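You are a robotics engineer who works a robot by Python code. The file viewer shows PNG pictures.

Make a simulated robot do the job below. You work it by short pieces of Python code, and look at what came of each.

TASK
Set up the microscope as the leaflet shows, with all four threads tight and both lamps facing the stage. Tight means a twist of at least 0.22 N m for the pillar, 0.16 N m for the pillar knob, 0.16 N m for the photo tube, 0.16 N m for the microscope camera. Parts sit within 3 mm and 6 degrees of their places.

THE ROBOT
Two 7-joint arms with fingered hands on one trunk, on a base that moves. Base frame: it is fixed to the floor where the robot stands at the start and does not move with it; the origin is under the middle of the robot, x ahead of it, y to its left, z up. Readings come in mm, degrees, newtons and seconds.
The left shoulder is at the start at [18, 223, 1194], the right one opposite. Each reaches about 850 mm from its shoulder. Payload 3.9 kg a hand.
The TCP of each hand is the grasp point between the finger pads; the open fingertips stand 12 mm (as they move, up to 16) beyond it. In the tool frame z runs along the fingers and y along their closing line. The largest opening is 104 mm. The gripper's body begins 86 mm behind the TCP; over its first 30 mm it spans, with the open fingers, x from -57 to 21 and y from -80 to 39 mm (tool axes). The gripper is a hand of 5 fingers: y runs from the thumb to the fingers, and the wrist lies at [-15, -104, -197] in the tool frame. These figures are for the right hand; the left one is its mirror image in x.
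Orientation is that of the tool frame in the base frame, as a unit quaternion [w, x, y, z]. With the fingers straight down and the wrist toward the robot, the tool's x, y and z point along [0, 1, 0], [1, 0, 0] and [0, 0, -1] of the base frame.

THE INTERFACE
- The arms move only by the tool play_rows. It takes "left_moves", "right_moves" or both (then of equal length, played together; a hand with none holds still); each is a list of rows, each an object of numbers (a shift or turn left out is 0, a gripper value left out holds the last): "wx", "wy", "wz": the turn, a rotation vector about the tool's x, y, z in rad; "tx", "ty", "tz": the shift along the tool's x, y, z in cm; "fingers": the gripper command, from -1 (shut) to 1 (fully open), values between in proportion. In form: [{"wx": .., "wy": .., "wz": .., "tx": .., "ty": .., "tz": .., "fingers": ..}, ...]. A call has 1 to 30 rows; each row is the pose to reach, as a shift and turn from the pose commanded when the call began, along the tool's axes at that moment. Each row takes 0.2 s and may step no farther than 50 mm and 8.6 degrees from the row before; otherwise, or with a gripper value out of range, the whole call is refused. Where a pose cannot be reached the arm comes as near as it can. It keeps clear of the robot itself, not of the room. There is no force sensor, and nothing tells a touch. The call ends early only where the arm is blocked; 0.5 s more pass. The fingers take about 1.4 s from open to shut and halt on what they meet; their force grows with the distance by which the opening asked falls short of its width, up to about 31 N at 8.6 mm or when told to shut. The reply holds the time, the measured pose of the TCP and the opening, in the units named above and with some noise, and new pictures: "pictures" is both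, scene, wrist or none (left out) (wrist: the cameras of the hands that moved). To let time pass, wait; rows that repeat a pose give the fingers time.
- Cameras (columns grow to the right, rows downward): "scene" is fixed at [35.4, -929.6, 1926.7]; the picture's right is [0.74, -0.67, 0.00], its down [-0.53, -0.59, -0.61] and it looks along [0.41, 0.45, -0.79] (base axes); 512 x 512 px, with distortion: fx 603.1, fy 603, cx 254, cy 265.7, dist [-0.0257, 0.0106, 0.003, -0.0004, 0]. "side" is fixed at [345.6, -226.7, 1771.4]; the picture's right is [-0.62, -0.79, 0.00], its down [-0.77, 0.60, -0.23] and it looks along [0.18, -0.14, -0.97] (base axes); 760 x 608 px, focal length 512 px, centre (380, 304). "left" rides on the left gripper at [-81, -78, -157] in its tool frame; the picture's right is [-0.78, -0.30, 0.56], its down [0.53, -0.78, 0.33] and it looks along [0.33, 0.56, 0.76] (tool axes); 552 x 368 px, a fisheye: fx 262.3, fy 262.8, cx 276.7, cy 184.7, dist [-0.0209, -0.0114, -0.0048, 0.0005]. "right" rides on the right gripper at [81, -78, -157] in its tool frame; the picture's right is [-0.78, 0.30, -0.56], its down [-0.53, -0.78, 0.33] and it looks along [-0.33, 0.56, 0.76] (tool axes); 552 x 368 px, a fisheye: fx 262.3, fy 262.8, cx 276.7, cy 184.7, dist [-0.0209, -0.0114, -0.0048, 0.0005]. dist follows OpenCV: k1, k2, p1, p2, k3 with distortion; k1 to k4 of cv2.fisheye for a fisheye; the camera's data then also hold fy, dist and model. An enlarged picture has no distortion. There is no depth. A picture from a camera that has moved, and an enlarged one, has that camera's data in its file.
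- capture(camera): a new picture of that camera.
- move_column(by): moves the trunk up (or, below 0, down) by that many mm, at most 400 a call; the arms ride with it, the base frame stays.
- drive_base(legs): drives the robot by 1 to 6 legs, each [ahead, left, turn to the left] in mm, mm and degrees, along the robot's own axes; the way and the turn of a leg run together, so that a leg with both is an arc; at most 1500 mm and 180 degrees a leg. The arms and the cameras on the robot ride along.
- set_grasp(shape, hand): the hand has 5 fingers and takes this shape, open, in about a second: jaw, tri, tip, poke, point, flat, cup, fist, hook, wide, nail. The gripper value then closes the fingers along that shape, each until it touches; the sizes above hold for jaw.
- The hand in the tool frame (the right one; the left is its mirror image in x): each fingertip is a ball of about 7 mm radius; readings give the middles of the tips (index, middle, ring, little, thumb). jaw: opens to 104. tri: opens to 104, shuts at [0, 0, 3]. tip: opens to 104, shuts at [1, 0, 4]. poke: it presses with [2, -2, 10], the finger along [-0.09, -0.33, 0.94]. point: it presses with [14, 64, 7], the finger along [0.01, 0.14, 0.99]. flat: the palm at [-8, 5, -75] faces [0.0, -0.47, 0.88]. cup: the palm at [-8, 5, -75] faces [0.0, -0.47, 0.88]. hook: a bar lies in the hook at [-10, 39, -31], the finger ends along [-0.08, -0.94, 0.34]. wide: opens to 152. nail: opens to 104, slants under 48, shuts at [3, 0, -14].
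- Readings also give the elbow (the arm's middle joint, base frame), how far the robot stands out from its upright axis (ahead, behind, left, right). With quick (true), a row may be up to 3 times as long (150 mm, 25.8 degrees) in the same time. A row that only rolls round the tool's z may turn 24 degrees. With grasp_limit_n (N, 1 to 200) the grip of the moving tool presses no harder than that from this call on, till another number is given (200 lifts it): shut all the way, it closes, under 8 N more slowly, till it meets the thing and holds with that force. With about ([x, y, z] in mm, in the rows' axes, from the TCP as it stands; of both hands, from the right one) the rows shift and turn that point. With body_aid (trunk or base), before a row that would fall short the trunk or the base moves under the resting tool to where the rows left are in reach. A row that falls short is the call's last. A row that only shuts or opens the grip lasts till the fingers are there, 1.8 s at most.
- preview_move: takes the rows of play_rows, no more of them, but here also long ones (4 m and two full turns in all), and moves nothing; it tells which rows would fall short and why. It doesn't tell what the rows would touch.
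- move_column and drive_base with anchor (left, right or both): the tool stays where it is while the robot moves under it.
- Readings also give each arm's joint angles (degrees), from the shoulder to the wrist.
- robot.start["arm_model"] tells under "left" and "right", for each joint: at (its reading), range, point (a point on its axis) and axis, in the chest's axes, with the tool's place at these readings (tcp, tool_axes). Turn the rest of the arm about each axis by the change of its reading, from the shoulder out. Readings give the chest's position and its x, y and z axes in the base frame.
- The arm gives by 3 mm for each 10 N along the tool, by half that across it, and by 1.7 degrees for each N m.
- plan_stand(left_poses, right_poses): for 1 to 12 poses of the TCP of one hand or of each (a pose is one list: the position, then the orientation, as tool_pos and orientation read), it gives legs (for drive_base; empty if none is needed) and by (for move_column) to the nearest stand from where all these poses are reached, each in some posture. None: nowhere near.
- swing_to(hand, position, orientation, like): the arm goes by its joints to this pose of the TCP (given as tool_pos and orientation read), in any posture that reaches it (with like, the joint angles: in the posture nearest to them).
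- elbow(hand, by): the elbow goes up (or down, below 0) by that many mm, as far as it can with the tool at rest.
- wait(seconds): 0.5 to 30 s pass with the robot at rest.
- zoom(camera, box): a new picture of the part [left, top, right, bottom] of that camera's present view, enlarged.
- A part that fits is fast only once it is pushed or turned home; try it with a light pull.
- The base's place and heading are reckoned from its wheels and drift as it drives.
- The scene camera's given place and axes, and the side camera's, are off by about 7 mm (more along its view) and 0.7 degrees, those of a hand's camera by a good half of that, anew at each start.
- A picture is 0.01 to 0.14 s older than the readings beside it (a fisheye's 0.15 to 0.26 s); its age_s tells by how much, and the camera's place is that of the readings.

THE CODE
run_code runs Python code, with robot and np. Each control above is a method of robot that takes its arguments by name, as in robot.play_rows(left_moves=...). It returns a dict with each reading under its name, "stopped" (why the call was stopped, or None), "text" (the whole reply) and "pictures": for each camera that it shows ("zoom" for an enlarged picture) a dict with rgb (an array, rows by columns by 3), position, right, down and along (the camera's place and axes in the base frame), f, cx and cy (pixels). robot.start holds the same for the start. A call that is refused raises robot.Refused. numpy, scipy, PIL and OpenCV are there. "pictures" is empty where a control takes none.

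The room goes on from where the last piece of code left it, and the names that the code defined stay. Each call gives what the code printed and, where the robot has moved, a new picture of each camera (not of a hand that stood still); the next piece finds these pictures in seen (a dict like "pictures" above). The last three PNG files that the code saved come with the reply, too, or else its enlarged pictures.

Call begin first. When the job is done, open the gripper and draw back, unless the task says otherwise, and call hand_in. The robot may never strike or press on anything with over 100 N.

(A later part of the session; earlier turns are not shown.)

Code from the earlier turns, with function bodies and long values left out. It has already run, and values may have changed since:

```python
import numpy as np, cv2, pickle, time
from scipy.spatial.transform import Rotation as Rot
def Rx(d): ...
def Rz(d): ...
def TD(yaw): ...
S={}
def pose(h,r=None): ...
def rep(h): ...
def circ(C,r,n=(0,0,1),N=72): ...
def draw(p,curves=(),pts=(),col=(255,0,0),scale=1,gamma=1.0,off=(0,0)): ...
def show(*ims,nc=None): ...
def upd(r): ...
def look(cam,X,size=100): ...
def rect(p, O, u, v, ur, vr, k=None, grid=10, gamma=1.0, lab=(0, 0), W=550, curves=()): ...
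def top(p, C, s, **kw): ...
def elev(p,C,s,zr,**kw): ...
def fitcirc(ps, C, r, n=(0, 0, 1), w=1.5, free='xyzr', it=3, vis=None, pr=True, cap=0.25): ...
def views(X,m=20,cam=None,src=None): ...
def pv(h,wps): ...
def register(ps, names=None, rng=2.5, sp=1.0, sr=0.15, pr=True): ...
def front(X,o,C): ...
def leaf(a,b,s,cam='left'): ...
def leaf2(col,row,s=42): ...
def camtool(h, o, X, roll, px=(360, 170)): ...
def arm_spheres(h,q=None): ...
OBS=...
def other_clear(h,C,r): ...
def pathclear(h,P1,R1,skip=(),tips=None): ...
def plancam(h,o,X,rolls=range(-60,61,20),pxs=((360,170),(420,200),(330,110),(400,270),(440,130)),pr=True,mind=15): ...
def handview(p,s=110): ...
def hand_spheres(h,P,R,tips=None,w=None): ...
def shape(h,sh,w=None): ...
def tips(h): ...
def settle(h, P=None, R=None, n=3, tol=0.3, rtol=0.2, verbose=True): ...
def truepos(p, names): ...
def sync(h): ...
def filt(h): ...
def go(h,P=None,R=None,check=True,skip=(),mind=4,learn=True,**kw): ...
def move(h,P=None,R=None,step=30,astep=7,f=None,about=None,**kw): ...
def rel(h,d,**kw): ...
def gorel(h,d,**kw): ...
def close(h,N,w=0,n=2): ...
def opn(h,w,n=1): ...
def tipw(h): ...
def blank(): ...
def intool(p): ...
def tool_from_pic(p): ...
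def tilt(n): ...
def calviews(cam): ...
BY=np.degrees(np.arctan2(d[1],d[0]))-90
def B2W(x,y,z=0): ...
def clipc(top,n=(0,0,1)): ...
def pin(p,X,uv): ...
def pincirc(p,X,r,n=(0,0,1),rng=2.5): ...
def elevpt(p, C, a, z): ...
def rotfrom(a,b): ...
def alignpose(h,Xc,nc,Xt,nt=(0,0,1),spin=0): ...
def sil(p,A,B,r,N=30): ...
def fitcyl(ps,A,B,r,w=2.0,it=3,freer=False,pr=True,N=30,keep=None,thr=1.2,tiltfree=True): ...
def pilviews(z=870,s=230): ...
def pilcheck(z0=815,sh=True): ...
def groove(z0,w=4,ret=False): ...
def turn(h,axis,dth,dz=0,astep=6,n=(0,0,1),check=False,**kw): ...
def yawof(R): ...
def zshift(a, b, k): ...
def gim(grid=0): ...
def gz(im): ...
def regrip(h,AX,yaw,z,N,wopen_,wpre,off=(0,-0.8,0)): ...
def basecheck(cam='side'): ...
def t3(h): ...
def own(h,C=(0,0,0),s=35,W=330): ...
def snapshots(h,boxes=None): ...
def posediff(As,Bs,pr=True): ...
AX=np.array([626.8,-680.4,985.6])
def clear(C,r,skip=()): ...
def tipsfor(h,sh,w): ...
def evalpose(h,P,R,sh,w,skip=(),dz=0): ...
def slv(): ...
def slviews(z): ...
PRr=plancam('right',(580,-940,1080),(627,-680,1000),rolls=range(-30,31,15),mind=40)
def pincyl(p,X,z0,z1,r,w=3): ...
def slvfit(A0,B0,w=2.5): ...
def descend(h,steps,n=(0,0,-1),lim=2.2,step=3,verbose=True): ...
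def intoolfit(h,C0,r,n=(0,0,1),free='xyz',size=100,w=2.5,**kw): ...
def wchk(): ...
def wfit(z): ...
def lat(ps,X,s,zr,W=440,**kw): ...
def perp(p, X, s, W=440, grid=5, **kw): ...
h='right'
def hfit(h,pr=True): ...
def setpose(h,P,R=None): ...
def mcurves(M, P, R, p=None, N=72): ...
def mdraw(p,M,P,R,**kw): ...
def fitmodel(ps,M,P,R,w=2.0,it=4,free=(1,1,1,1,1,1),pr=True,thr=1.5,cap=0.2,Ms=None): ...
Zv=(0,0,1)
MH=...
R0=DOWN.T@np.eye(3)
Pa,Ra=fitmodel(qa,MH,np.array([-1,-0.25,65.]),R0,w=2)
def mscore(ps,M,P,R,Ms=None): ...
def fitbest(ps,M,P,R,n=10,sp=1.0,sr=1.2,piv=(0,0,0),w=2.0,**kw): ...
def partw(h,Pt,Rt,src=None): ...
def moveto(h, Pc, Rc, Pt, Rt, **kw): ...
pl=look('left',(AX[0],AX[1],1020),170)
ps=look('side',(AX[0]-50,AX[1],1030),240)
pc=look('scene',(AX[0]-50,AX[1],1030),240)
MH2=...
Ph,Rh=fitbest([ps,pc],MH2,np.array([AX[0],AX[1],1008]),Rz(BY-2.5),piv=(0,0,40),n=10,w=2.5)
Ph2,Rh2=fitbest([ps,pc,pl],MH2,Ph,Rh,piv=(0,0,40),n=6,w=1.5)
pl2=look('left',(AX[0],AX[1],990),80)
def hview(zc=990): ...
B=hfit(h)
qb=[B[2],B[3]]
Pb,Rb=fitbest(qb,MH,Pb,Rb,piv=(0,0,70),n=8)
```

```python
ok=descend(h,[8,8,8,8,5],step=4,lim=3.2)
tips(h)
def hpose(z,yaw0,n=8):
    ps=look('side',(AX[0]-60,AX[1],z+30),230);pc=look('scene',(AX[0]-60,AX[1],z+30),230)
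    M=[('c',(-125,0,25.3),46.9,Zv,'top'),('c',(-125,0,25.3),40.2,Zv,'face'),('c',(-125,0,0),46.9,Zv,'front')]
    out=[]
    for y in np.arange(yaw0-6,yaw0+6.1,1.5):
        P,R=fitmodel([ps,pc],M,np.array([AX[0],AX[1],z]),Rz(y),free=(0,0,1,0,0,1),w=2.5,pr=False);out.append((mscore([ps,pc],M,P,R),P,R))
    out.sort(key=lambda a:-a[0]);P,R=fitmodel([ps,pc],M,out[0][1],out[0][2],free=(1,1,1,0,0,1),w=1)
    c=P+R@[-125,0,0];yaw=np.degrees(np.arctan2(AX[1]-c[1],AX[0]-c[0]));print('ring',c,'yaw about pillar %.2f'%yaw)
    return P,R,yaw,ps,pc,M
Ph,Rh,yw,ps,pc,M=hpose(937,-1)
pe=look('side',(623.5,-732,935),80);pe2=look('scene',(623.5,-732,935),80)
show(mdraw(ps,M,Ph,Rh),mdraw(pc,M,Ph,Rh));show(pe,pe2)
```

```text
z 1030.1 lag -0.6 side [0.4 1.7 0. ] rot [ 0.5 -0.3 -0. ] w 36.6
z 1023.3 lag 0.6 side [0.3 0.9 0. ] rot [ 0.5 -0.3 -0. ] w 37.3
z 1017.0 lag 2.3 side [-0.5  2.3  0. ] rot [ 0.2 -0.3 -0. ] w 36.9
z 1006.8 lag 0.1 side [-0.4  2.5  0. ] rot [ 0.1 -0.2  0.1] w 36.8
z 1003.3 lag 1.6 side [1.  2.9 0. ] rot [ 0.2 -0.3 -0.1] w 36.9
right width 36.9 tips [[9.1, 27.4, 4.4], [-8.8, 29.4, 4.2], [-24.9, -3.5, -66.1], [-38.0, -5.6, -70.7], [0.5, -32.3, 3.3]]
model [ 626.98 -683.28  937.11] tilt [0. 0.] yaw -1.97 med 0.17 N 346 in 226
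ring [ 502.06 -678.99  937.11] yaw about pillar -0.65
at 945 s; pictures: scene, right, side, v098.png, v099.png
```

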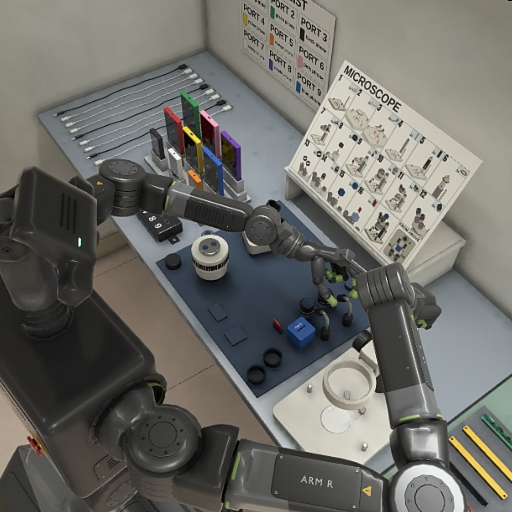

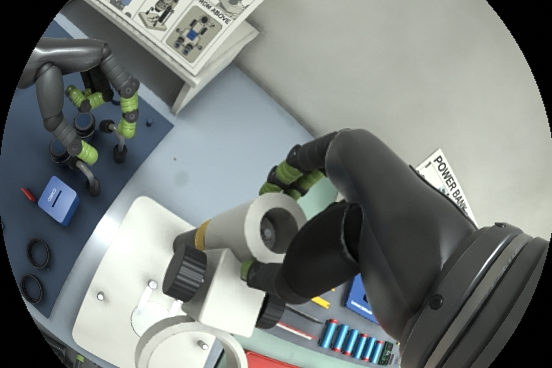

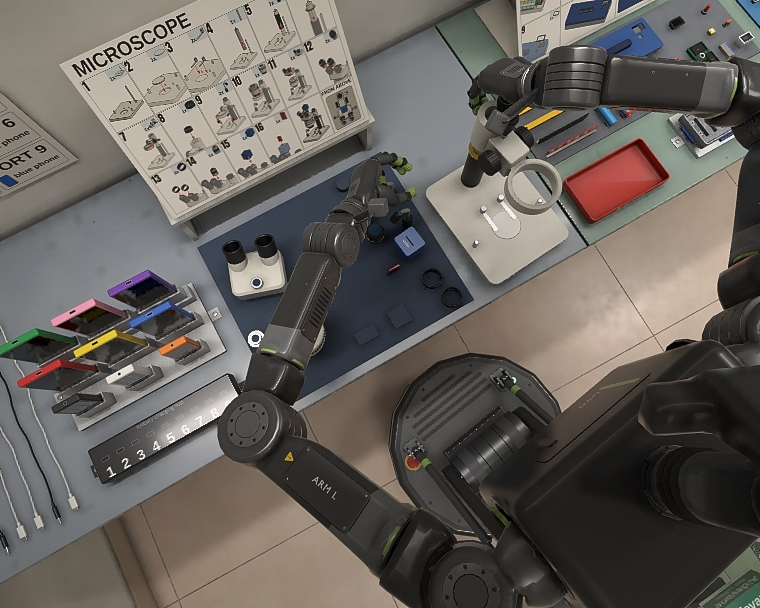

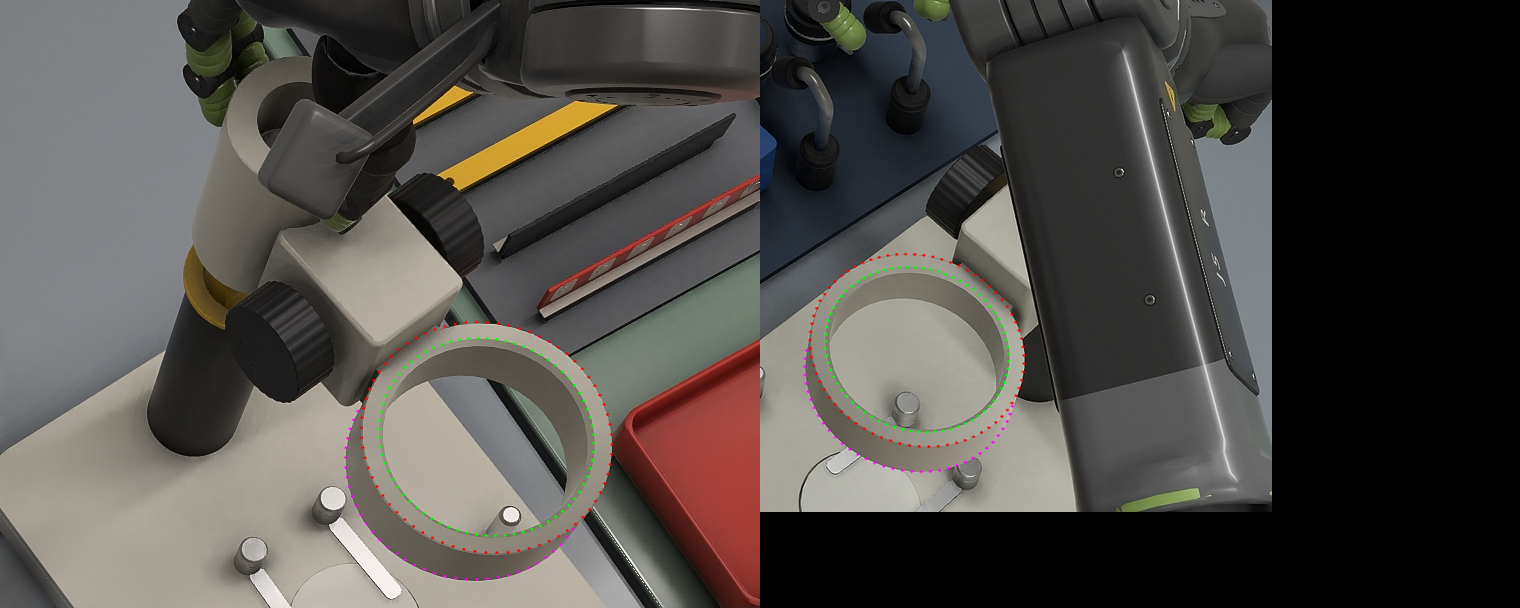

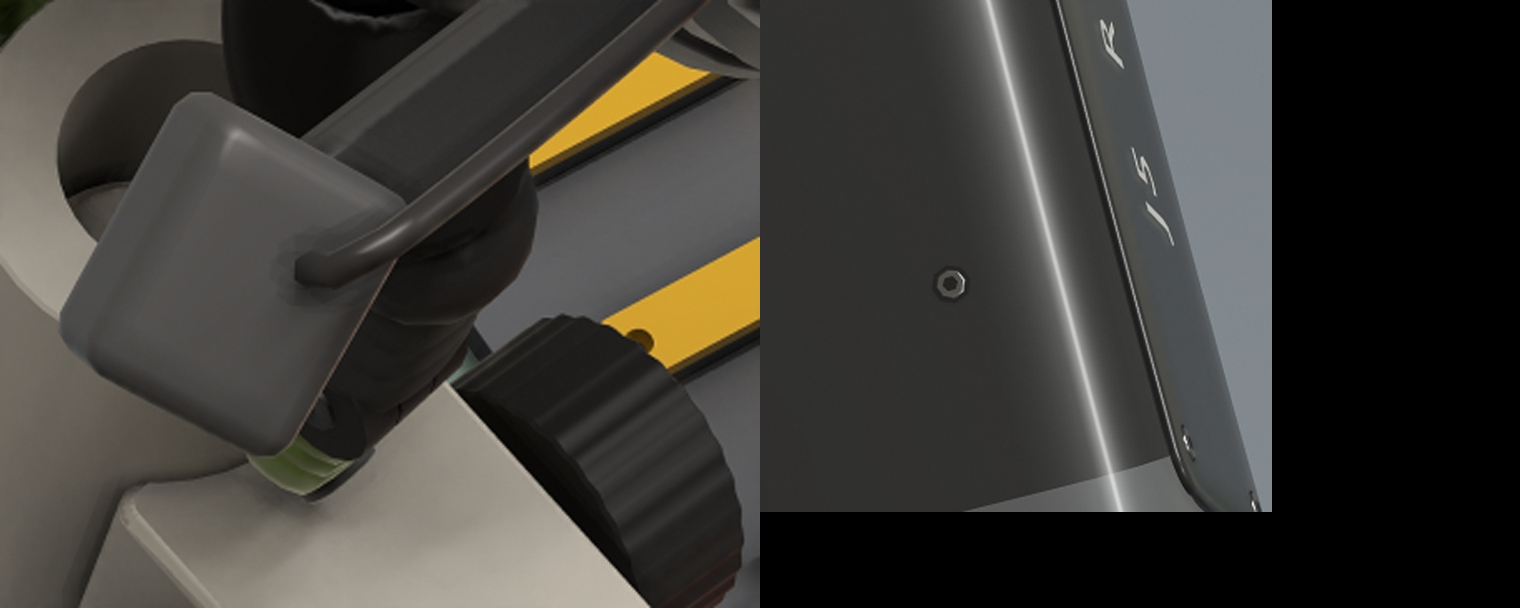

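```python
turn(h,AX,-3.25,dz=-3,astep=1)
Ph,Rh,yw,ps,pc,M=hpose(934,-4)
tips(h)
show(mdraw(ps,M,Ph,Rh),mdraw(pc,M,Ph,Rh))
```

```text
right P [ 628.7 -677.9 1000.2] err [0.42 2.23 1.49] rot [ 0.38 -0.1   0.23] w 36.8 q [ 90  56 -80 111  61 -83  60]
model [ 625.43 -693.61  933.96] tilt [0. 0.] yaw -10.38 med 0.16 N 342 in 246
ring [ 502.48 -671.09  933.96] yaw about pillar -4.28
right width 36.8 tips [[9.5, 26.9, 2.9], [-8.8, 29.4, 4.2], [-24.9, -3.5, -66.1], [-38.0, -5.6, -70.7], [1.8, -31.6, 3.1]]
at 947 s; pictures: scene, right, side, v100.png
```

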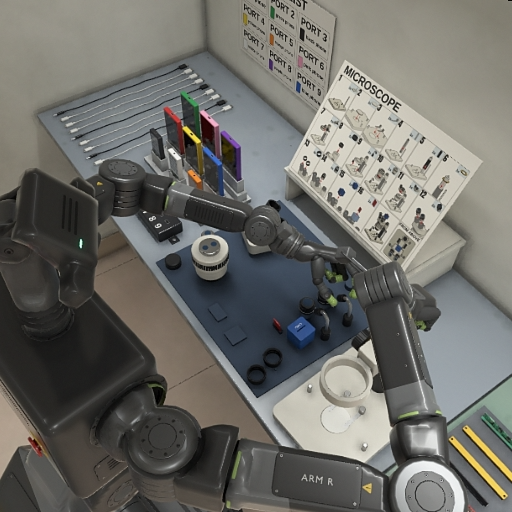

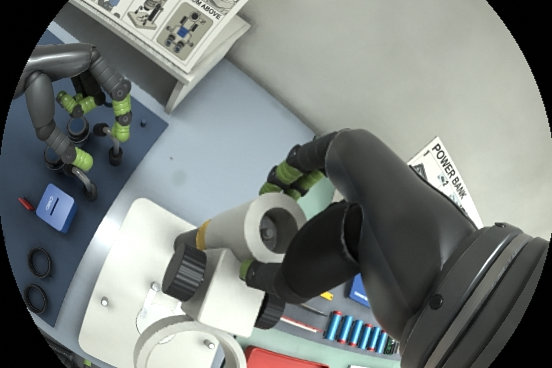

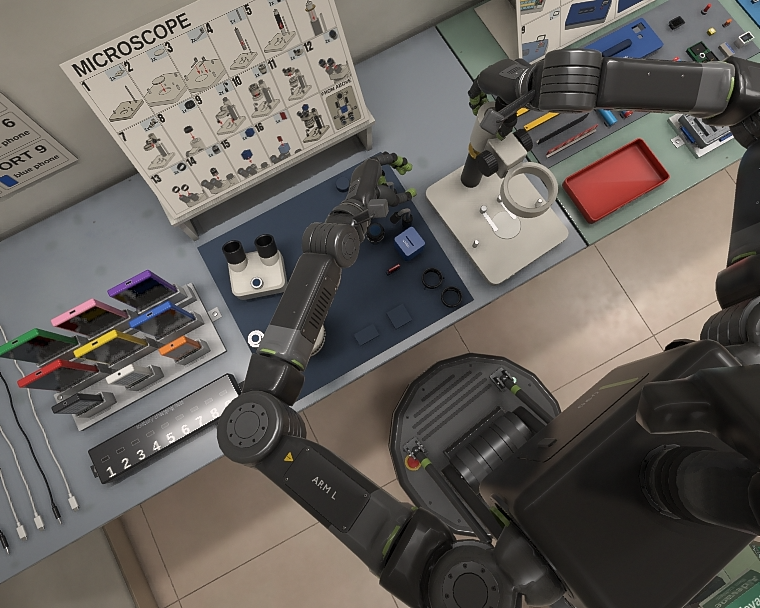

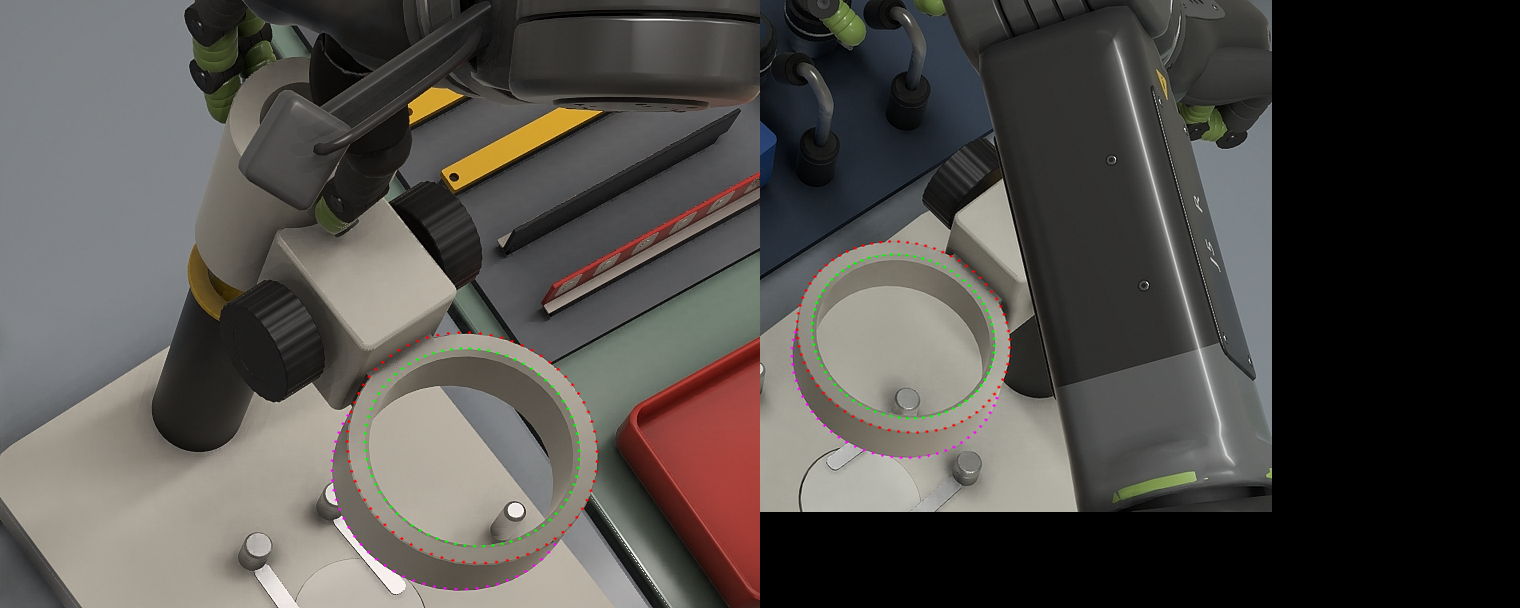

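```python
turn(h,AX,0.25,dz=-2,astep=1)
ok=descend(h,[2.5,2.5,2.5,3,5],step=3,lim=3.0)
tips(h)
pl2=look('left',(AX[0],AX[1],915),110)
show(elev(pl2,AX,45,(870,960),grid=5))
```

```text
right P [ 627.4 -678.5  996.9] err [-0.88  1.62  0.19] rot [ 0.38 -0.1  -0.02] w 36.8 q [ 89  57 -80 111  60 -82  60]
z 996.3 lag 2.1 side [-0.2  2.1  0. ] rot [ 0.4 -0.1 -0. ] w 36.8
z 992.7 lag 1.0 side [-0.8  0.3  0. ] rot [ 0.4 -0.1 -0. ] w 36.8
z 990.0 lag 0.8 side [0.3 2.9 0. ] rot [ 0.4 -0.1 -0. ] w 36.8
z 986.8 lag 0.6 side [-0.4  1.9  0. ] rot [ 0.4 -0.1 -0.2] w 36.8
z 981.7 lag 0.5 side [0.1 2.8 0. ] rot [ 0.4 -0.1 -0. ] w 36.8
right width 36.8 tips [[9.0, 27.8, 4.0], [-8.8, 29.4, 4.2], [-24.9, -3.5, -66.1], [-38.0, -5.6, -70.7], [1.8, -31.6, 3.1]]
at 951 s; pictures: scene, right, side, v101.png
```

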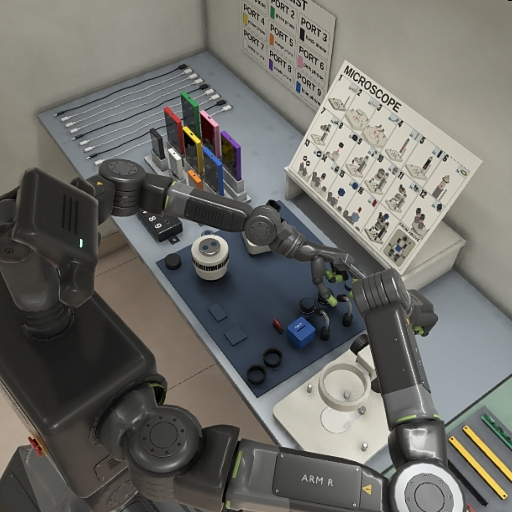

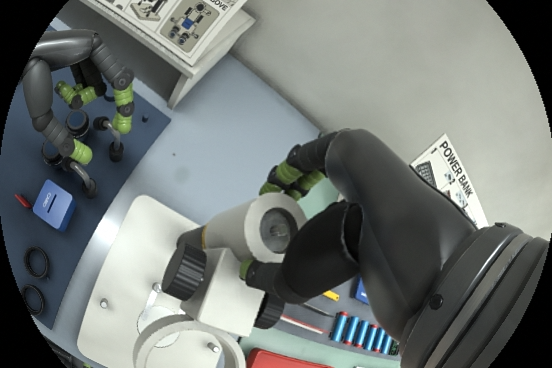

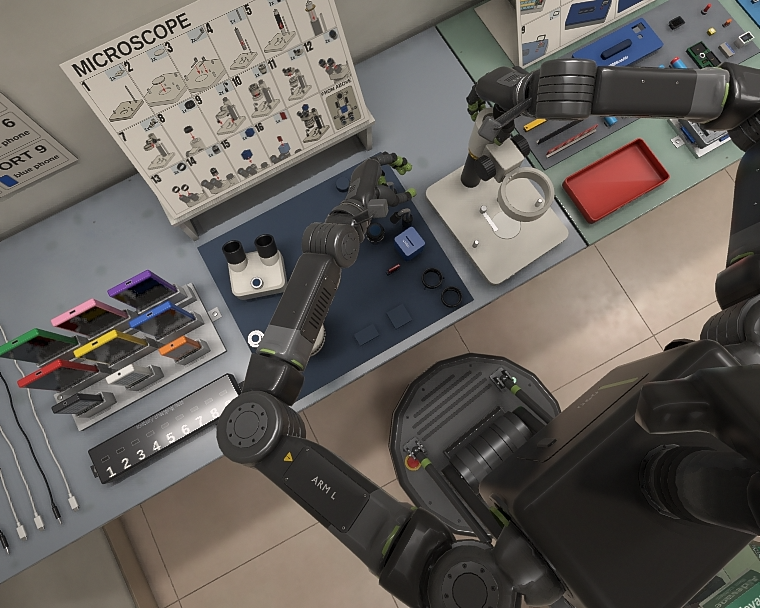

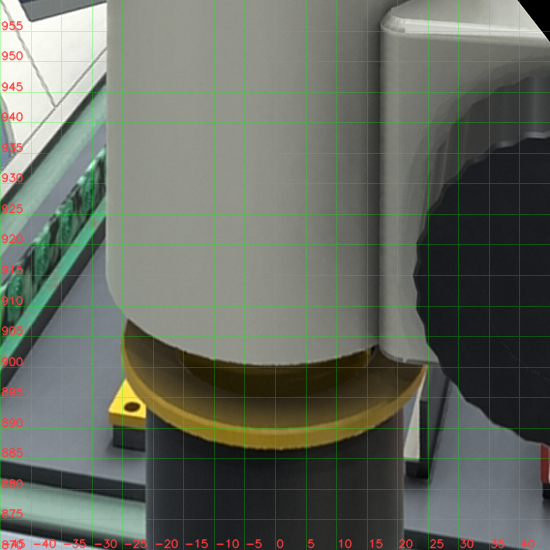

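```python
ok=descend(h,[5,4,2,1.5,1.5],step=3,lim=2.8)
pl2=look('left',(AX[0],AX[1],915),110)
a=elev(pl2,AX,45,(870,960),grid=5)
opn(h,68)
rel(h,(0,0,45),step=10)
pl3=look('left',(AX[0],AX[1],915),110);pl4=look('left',(AX[0],AX[1],985),90)
show(a,elev(pl3,AX,45,(870,960),grid=5),elev(pl4,AX,30,(955,1015),grid=5),nc=3)
```

```text
z 978.7 lag 2.5 side [-0.5  2.6  0. ] rot [ 0.4 -0.3 -0. ] w 36.6
z 975.2 lag 3.0 side [1.1 3.9 0. ] rot [ 0.3 -0.   0.1] w 36.4
contact
right width 68.1 tips [[9.0, 41.0, 3.5], [-8.8, 41.3, 4.7], [-25.2, -7.3, -55.6], [-36.7, -8.7, -62.8], [0.0, -41.4, 3.5]]
right P [ 627.1 -677.3 1017.3] err [-1.18  2.82  0.09] rot [ 0.12 -0.33 -0.17] w 68.1 q [ 91  56 -80 111  62 -84  59]
at 957 s; pictures: scene, right, side, v102.png
```

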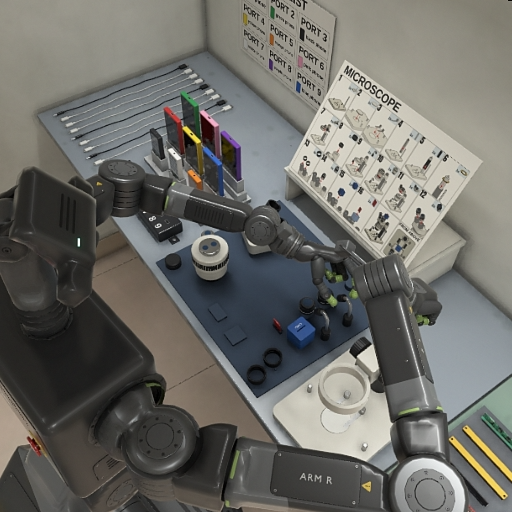

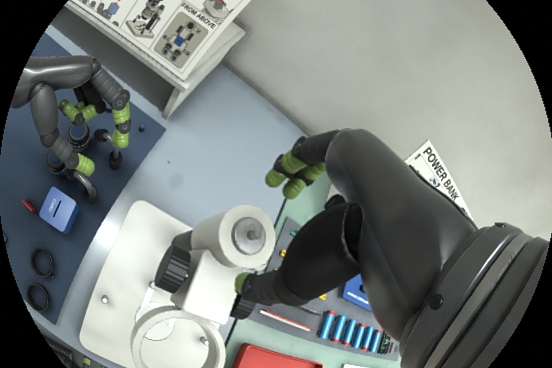

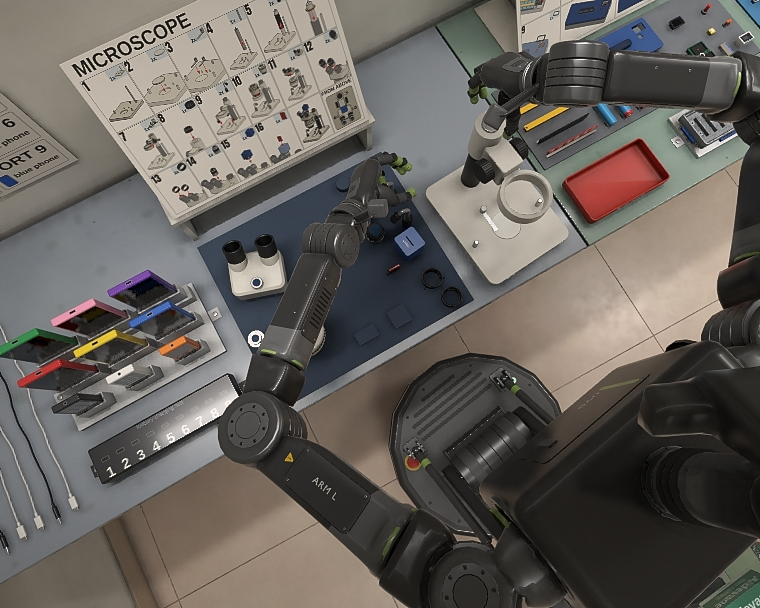

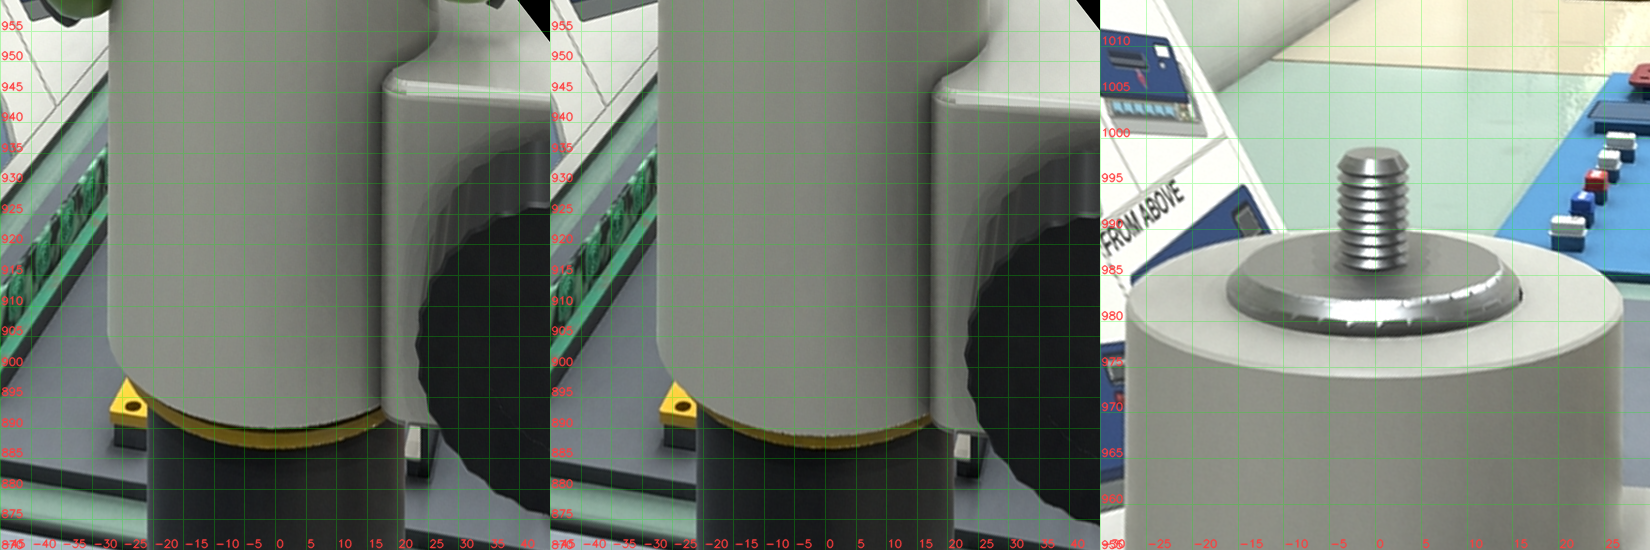

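```python
HZ=905.5
OBS['bore']=(AX[0],AX[1],27,HZ,983);c=B2W(75,0,0);OBS['hbody']=(c[0],c[1],48,HZ,954);c=B2W(0,0,0);OBS['hring']=(c[0],c[1],47,HZ,931)
OBS['eyelet']=(623.5,-732,11,HZ,920)
sync('right')
go('right',(600,-740,1060),TD(10));go('right',(560,-850,1060),TD(20));go('right',*PRr)
go('left',(580,-330,1050),TD(-40))
print(evalpose('left',(513.8,-121.3,777.5),TD(-40),'tri',52,skip=['knob','table']),evalpose('left',(513.8,-121.3,777.5),TD(-10),'tri',52,skip=['knob','table']),evalpose('left',(513.8,-121.3,777.5),TD(-70),'tri',52,skip=['knob','table']))
pe=look('right',(623.5,-732,915),90);pe2=look('scene',(600,-700,930),200)
pk=look('side',(513.8,-121.3,775),80);pk2=look('scene',(513.8,-121.3,775),80)
show(pe,pe2);show(pk,pk2)
```

```text
right P [ 601.3 -740.6 1059.4] err [ 1.3 -0.6 -0.6] rot [0.07 0.09 0.3 ] w 68.1 q [ 92  72 -73 111  78 -73  30]
right P [ 561.4 -851.1 1061.1] err [ 1.4 -1.1  1.1] rot [ 0.13  0.19 -0.3 ] w 68.1 q [ 88  86 -70 103  95 -69  -3]
right P [ 702.9 -843.3  965.2] err [1.29 0.74 0.51] rot [ 0.08 -0.01  0.1 ] w 68.1 q [ 74  47 -64  19 148 -86 -68]
left P [ 580.4 -330.2 1050.8] err [ 0.4 -0.2  0.8] rot [-0.26  0.01  0.16] w 31.0 q [111  45 -98 114  84 -58  35]
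([(-5.6, 'zoom'), (29.7, 'phones1')], 32, [21, 71, -45, 112, 67, -38, -6]) ([(14.3, 'zoom'), (24.9, 'ptube')], 23, [8, 64, -32, 121, 32, -53, 40]) ([(-7.0, 'zoom'), (17.8, 'phones1')], 43, [34, 68, -53, 101, 98, -50, -56])
at 964 s; pictures: scene, right, left, side, v103.png, v104.png
```

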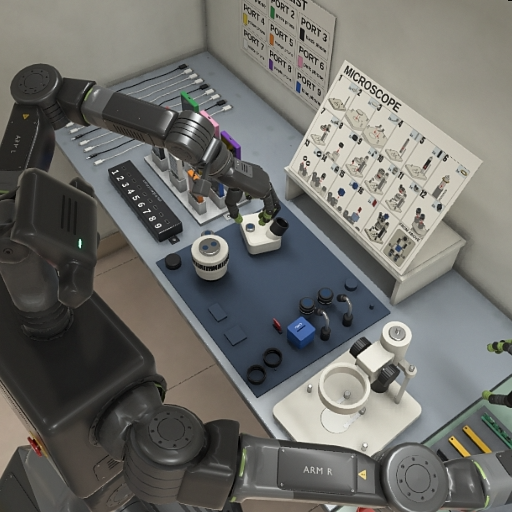

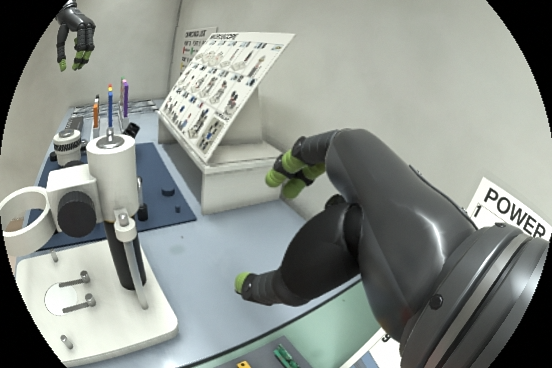

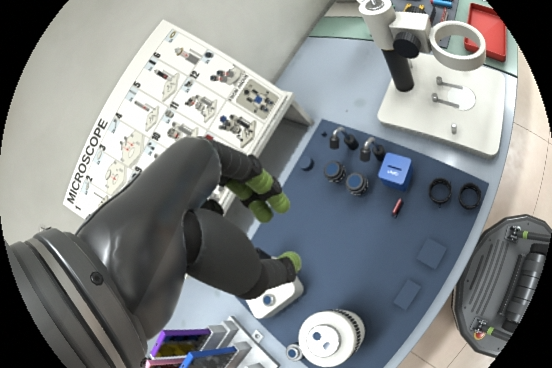

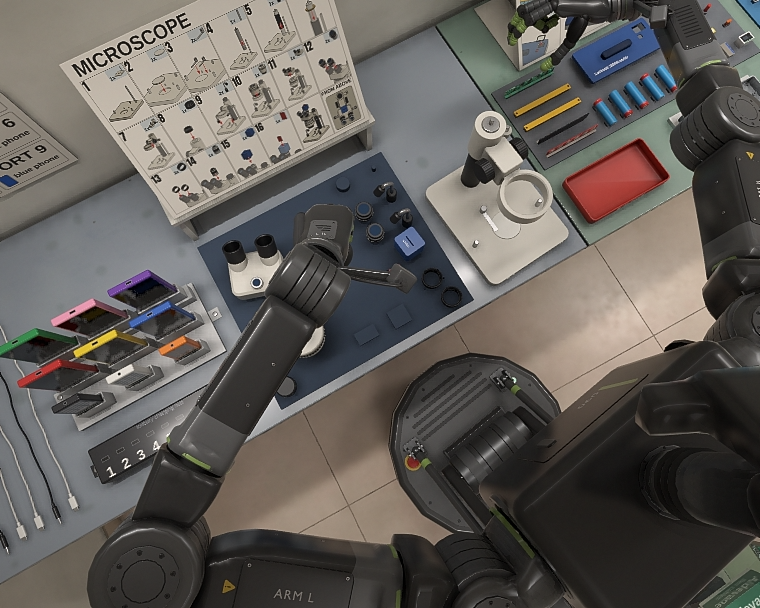

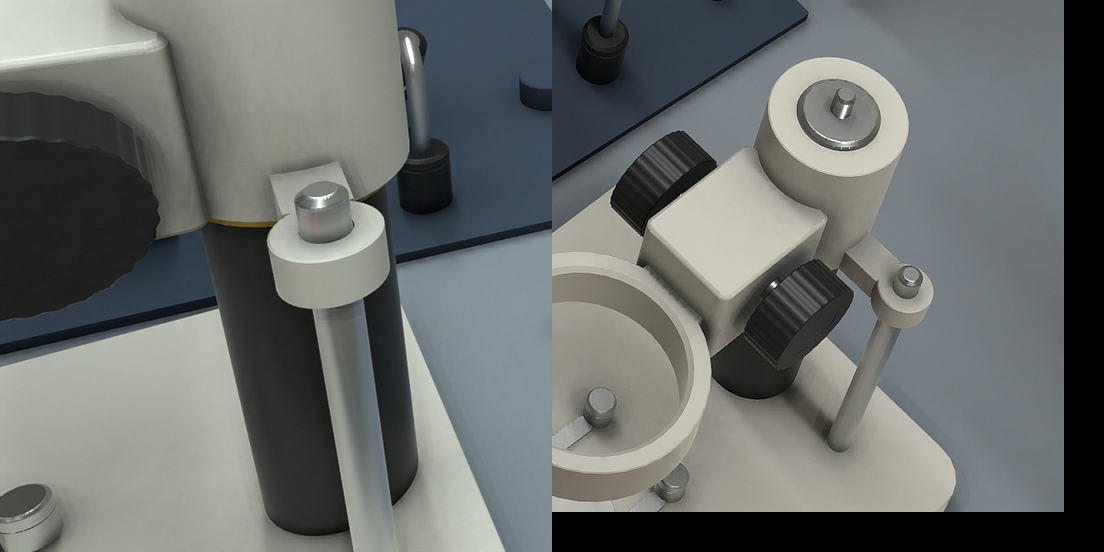

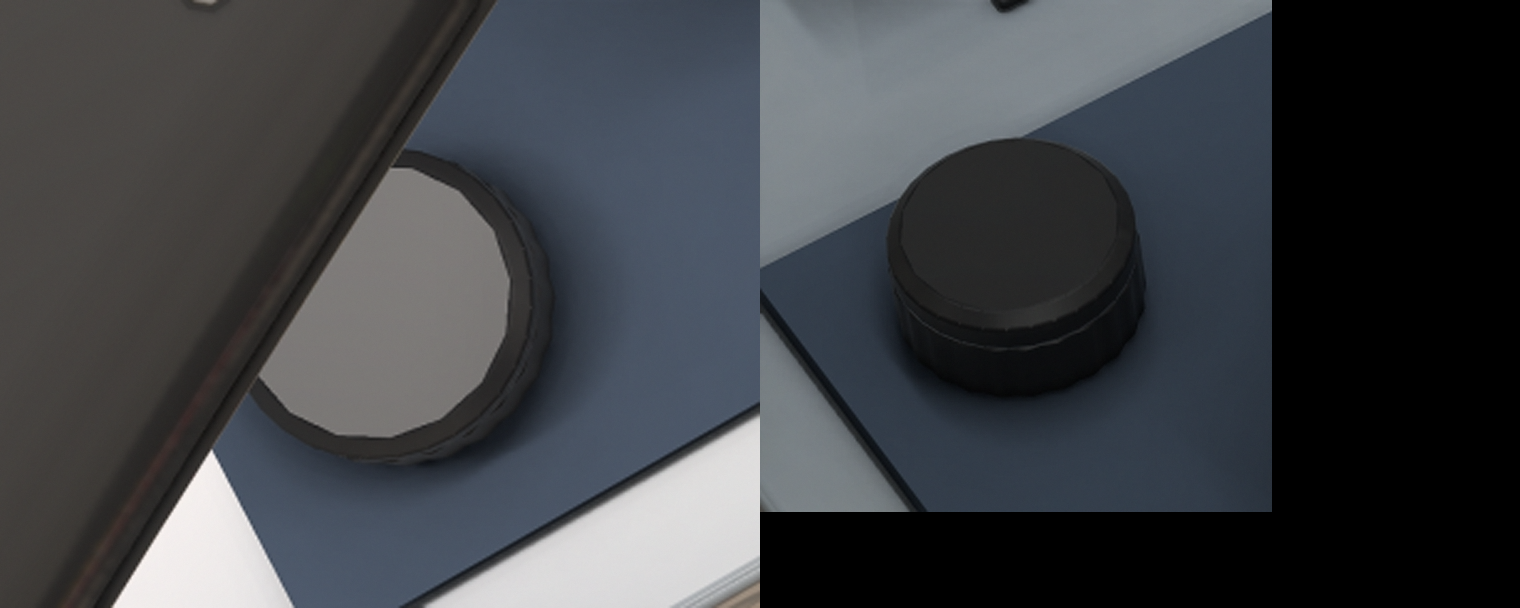

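```python
h='left'
go(h,(514,-150,960),TD(-5))
opn(h,54)
go(h,(513.8,-121.3,825),TD(-5))
p=look(h,(513.8,-121.3,775),80)
Ck,rk,_=fitcirc([pk,pk2],(513.8,-121.3,783),17.2,free='xyzr',w=2.5)
Ck2,rk2,_=fitcirc([p,pk,pk2],Ck,rk,free='xyzr',w=2.5)
show(draw(p,[circ(Ck2,rk2)],gamma=0.6),draw(pk2,[circ(Ck2,rk2)],gamma=0.6),elev(p,Ck2,30,(740,800),grid=5,gamma=0.6),nc=3)
```

```text
left P [ 513.6 -149.2  959.2] err [-0.4  0.8 -0.8] rot [ 0.01  0.16 -0.11] w 31.0 q [ 105   77 -107  136   56  -65   62]
left width 53.0 tips [[-8.1, 33.8, 3.7], [8.2, 33.5, 4.1], [24.5, -7.3, -56.3], [36.1, -7.9, -61.9], [0.9, -35.1, 2.7]]
left P [ 514.3 -120.1  822.6] err [ 0.5  1.2 -2.4] rot [ 0.01  0.16 -0.11] w 53.1 q [  87   76 -116  126   30  -47   73]
circ [ 512.88 -121.61  784.92] r 17.35 n  med 0.13 N 177
circ [ 512.91 -121.54  785.04] r 17.34 n  med 0.21 N 245
at 970 s; pictures: scene, left, side, v105.png
```

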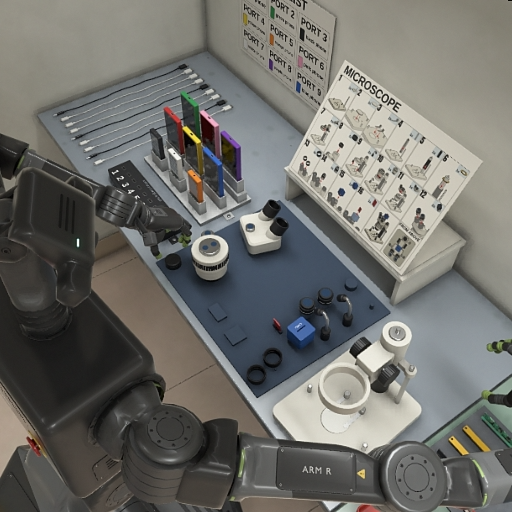

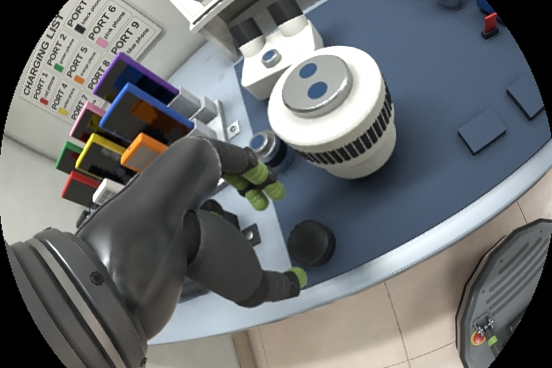

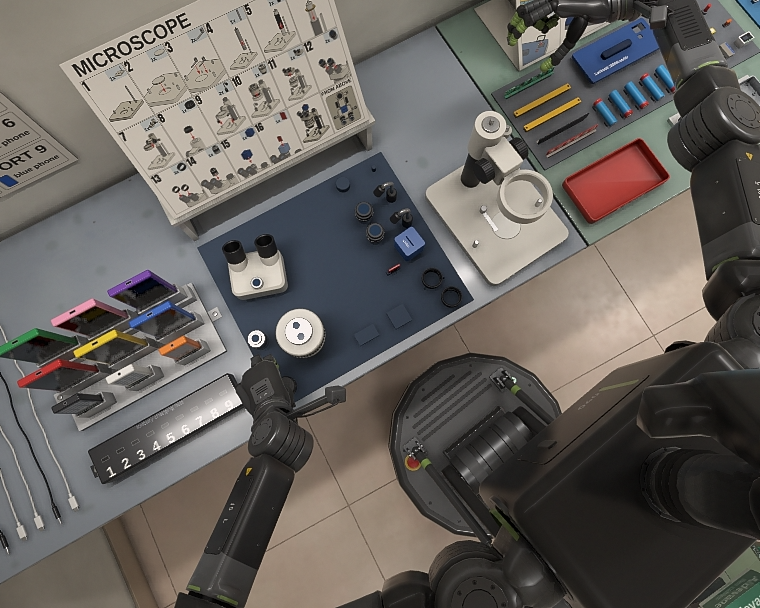

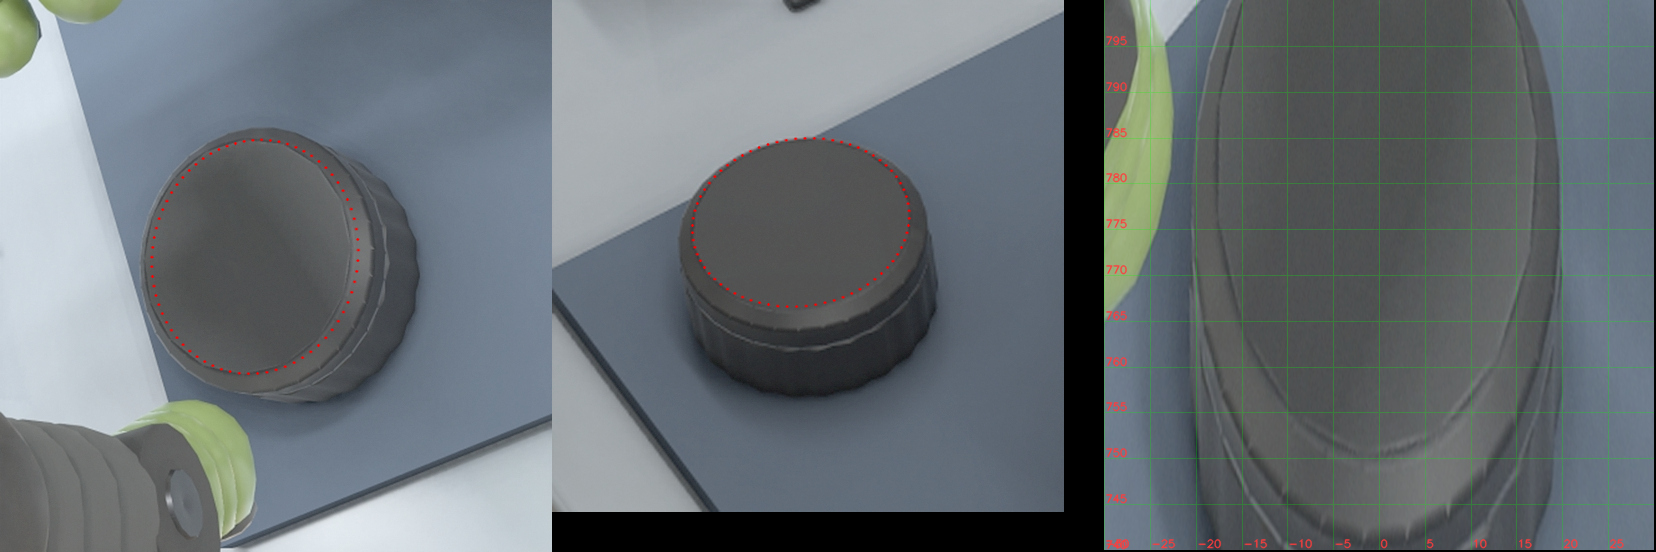

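```python
KN=np.array([512.9,-121.6,785.5])
move(h,(KN[0],KN[1],800),step=10)
descend(h,[10,6,4],step=4,lim=2.6)
MK=[('c',(0,0,21),17.3,Zv,'face'),('c',(0,0,18.5),19.8,Zv,'top'),('c',(0,0,0),20.2,Zv,'front')]
def tfit(h,M,Pt,Rt,size=90,at=None,n=6,**kw):
    P,R=pose(h);p=look(h,P+R@(np.array(Pt)+Rt@np.array(at if at is not None else (0,0,0),float)),size);q=intool(p)
    Pt,Rt=fitbest([q],M,np.array(Pt,float),Rt,n=n,**kw);return Pt,Rt,q
Pt,Rt,q=tfit(h,MK,(0,0,15.5),R0,at=(0,0,12),free=(1,1,1,0,0,0))
show(mdraw(q,MK,Pt,Rt,gamma=0.6))
```

```text
left P [ 512.8 -121.4  799.2] err [-0.1  0.2 -0.8] rot [ 0.01  0.16 -0.11] w 53.1 q [  82   74 -116  124   25  -46   77]
z 790.4 lag 0.4 side [ 0.5 -0.4  0. ] rot [ 0.   0.2 -0.1] w 53.1
z 785.1 lag 1.1 side [ 0.2 -1.5  0. ] rot [ 0.   0.2 -0.1] w 53.1
z 781.2 lag 1.2 side [ 0.6 -0.4  0. ] rot [ 0.   0.2 -0.1] w 53.1
scores [188, 185, 185, 184, 182, 181]
model [ 1.98 -1.13 15.36] tilt [-0. -0.] yaw 90.00 med 0.12 N 61 in 56
at 974 s; pictures: scene, left, side, v106.png
```

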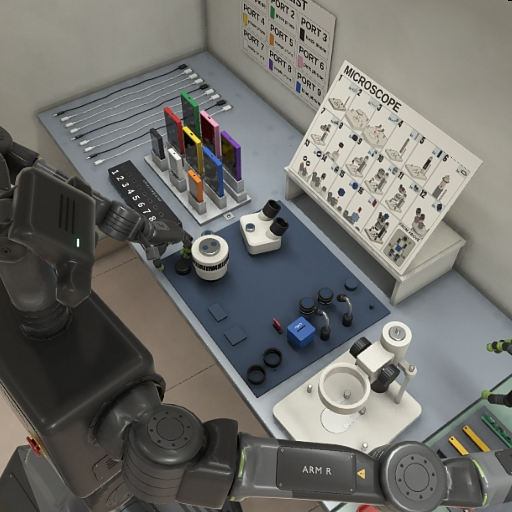

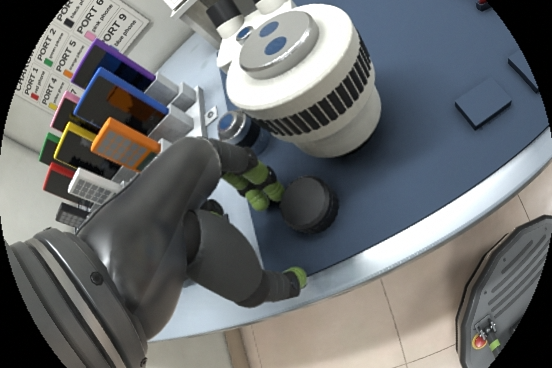

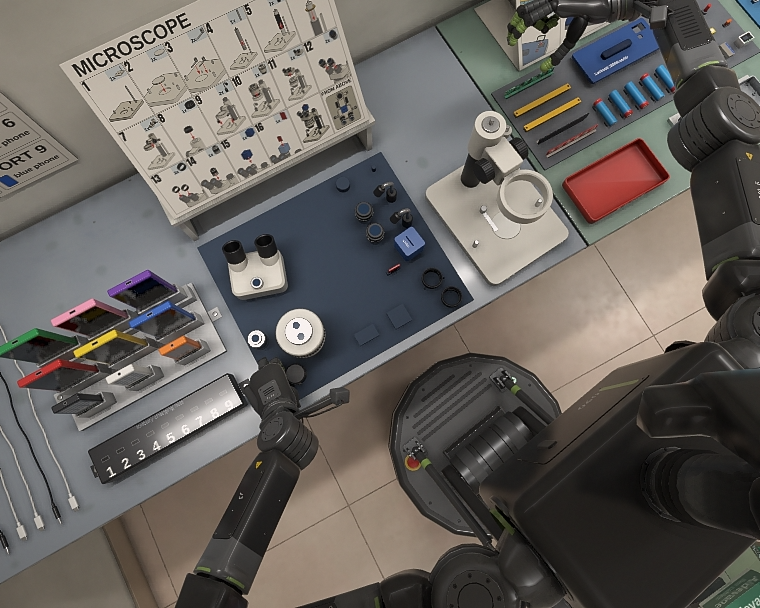

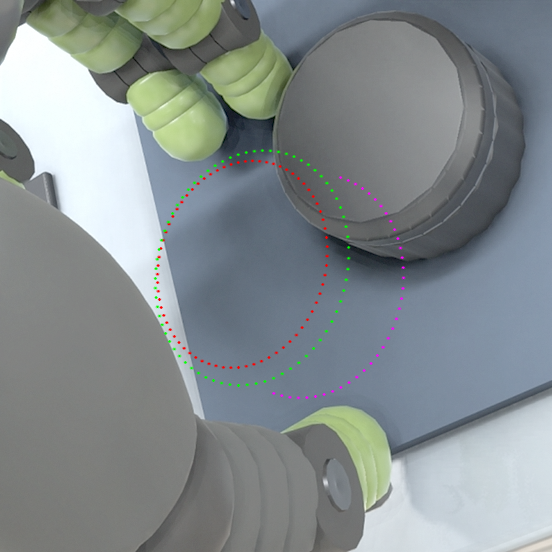

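```python
tips(h);rep(h)
a=look('scene',(515,-130,790),160);b=look('side',(515,-130,790),160);c=look(h,(515,-135,775),170)
show(a,b);show(c,draw(pk2,[circ(KN,17.3)],gamma=0.6))
print(S['r']['text'][:1500])
```

```text
left width 53.1 tips [[-8.1, 33.8, 3.7], [8.2, 33.5, 4.1], [24.5, -7.3, -56.3], [36.1, -7.9, -61.9], [0.9, -35.1, 2.7]]
left P [ 513.  -122.4  781.4] err [ 0.1 -0.8  1.4] rot [ 0.01  0.16 -0.11] w 53.1 q [  79   72 -116  122   21  -45   80]
t: 973.6
left_tool_pos: [513.0, -122.4, 781.4]
left_orientation: [-0.001, 0.738, 0.675, -0.001]
left_gripper_width: 53.1
left_shape: tri
left_fingertips: [[-8.1, 33.8, 3.7], [8.2, 33.5, 4.1], [24.5, -7.3, -56.3], [36.1, -7.9, -61.9], [0.9, -35.1, 2.7]]
left_joint angles: [79.1, 72.1, -116.1, 121.9, 20.7, -44.8, 79.8]
left_elbow: [257.8, 111.9, 1135.4]
right_tool_pos: [701.6, -841.2, 966.4]
right_orientation: [-0.123, 0.388, 0.846, 0.343]
right_gripper_width: 68.1
right_shape: tri
right_fingertips: [[9.0, 41.0, 3.5], [-8.8, 41.3, 4.7], [-25.2, -7.3, -55.6], [-35.2, -7.8, -61.9], [0.0, -41.4, 3.5]]
right_joint angles: [73.2, 46.0, -60.4, 17.5, 144.5, -87.2, -67.8]
right_elbow: [376.3, -863.6, 1105.0]
trunk travel left (down, up): [-286.0, 105.0]
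robot x, y, heading: [121.9, -416.3, -0.2]
stands out: [642.0, 375.0, 601.0, 672.0]
chest position: [106.5, -416.9, 1172.9]
chest axes: [[0.9991, -0.0003, -0.0416], [0.0004, 1.0, 0.0004], [0.0416, -0.0004, 0.9991]]
at 974 s; pictures: v107.png, v108.png
```

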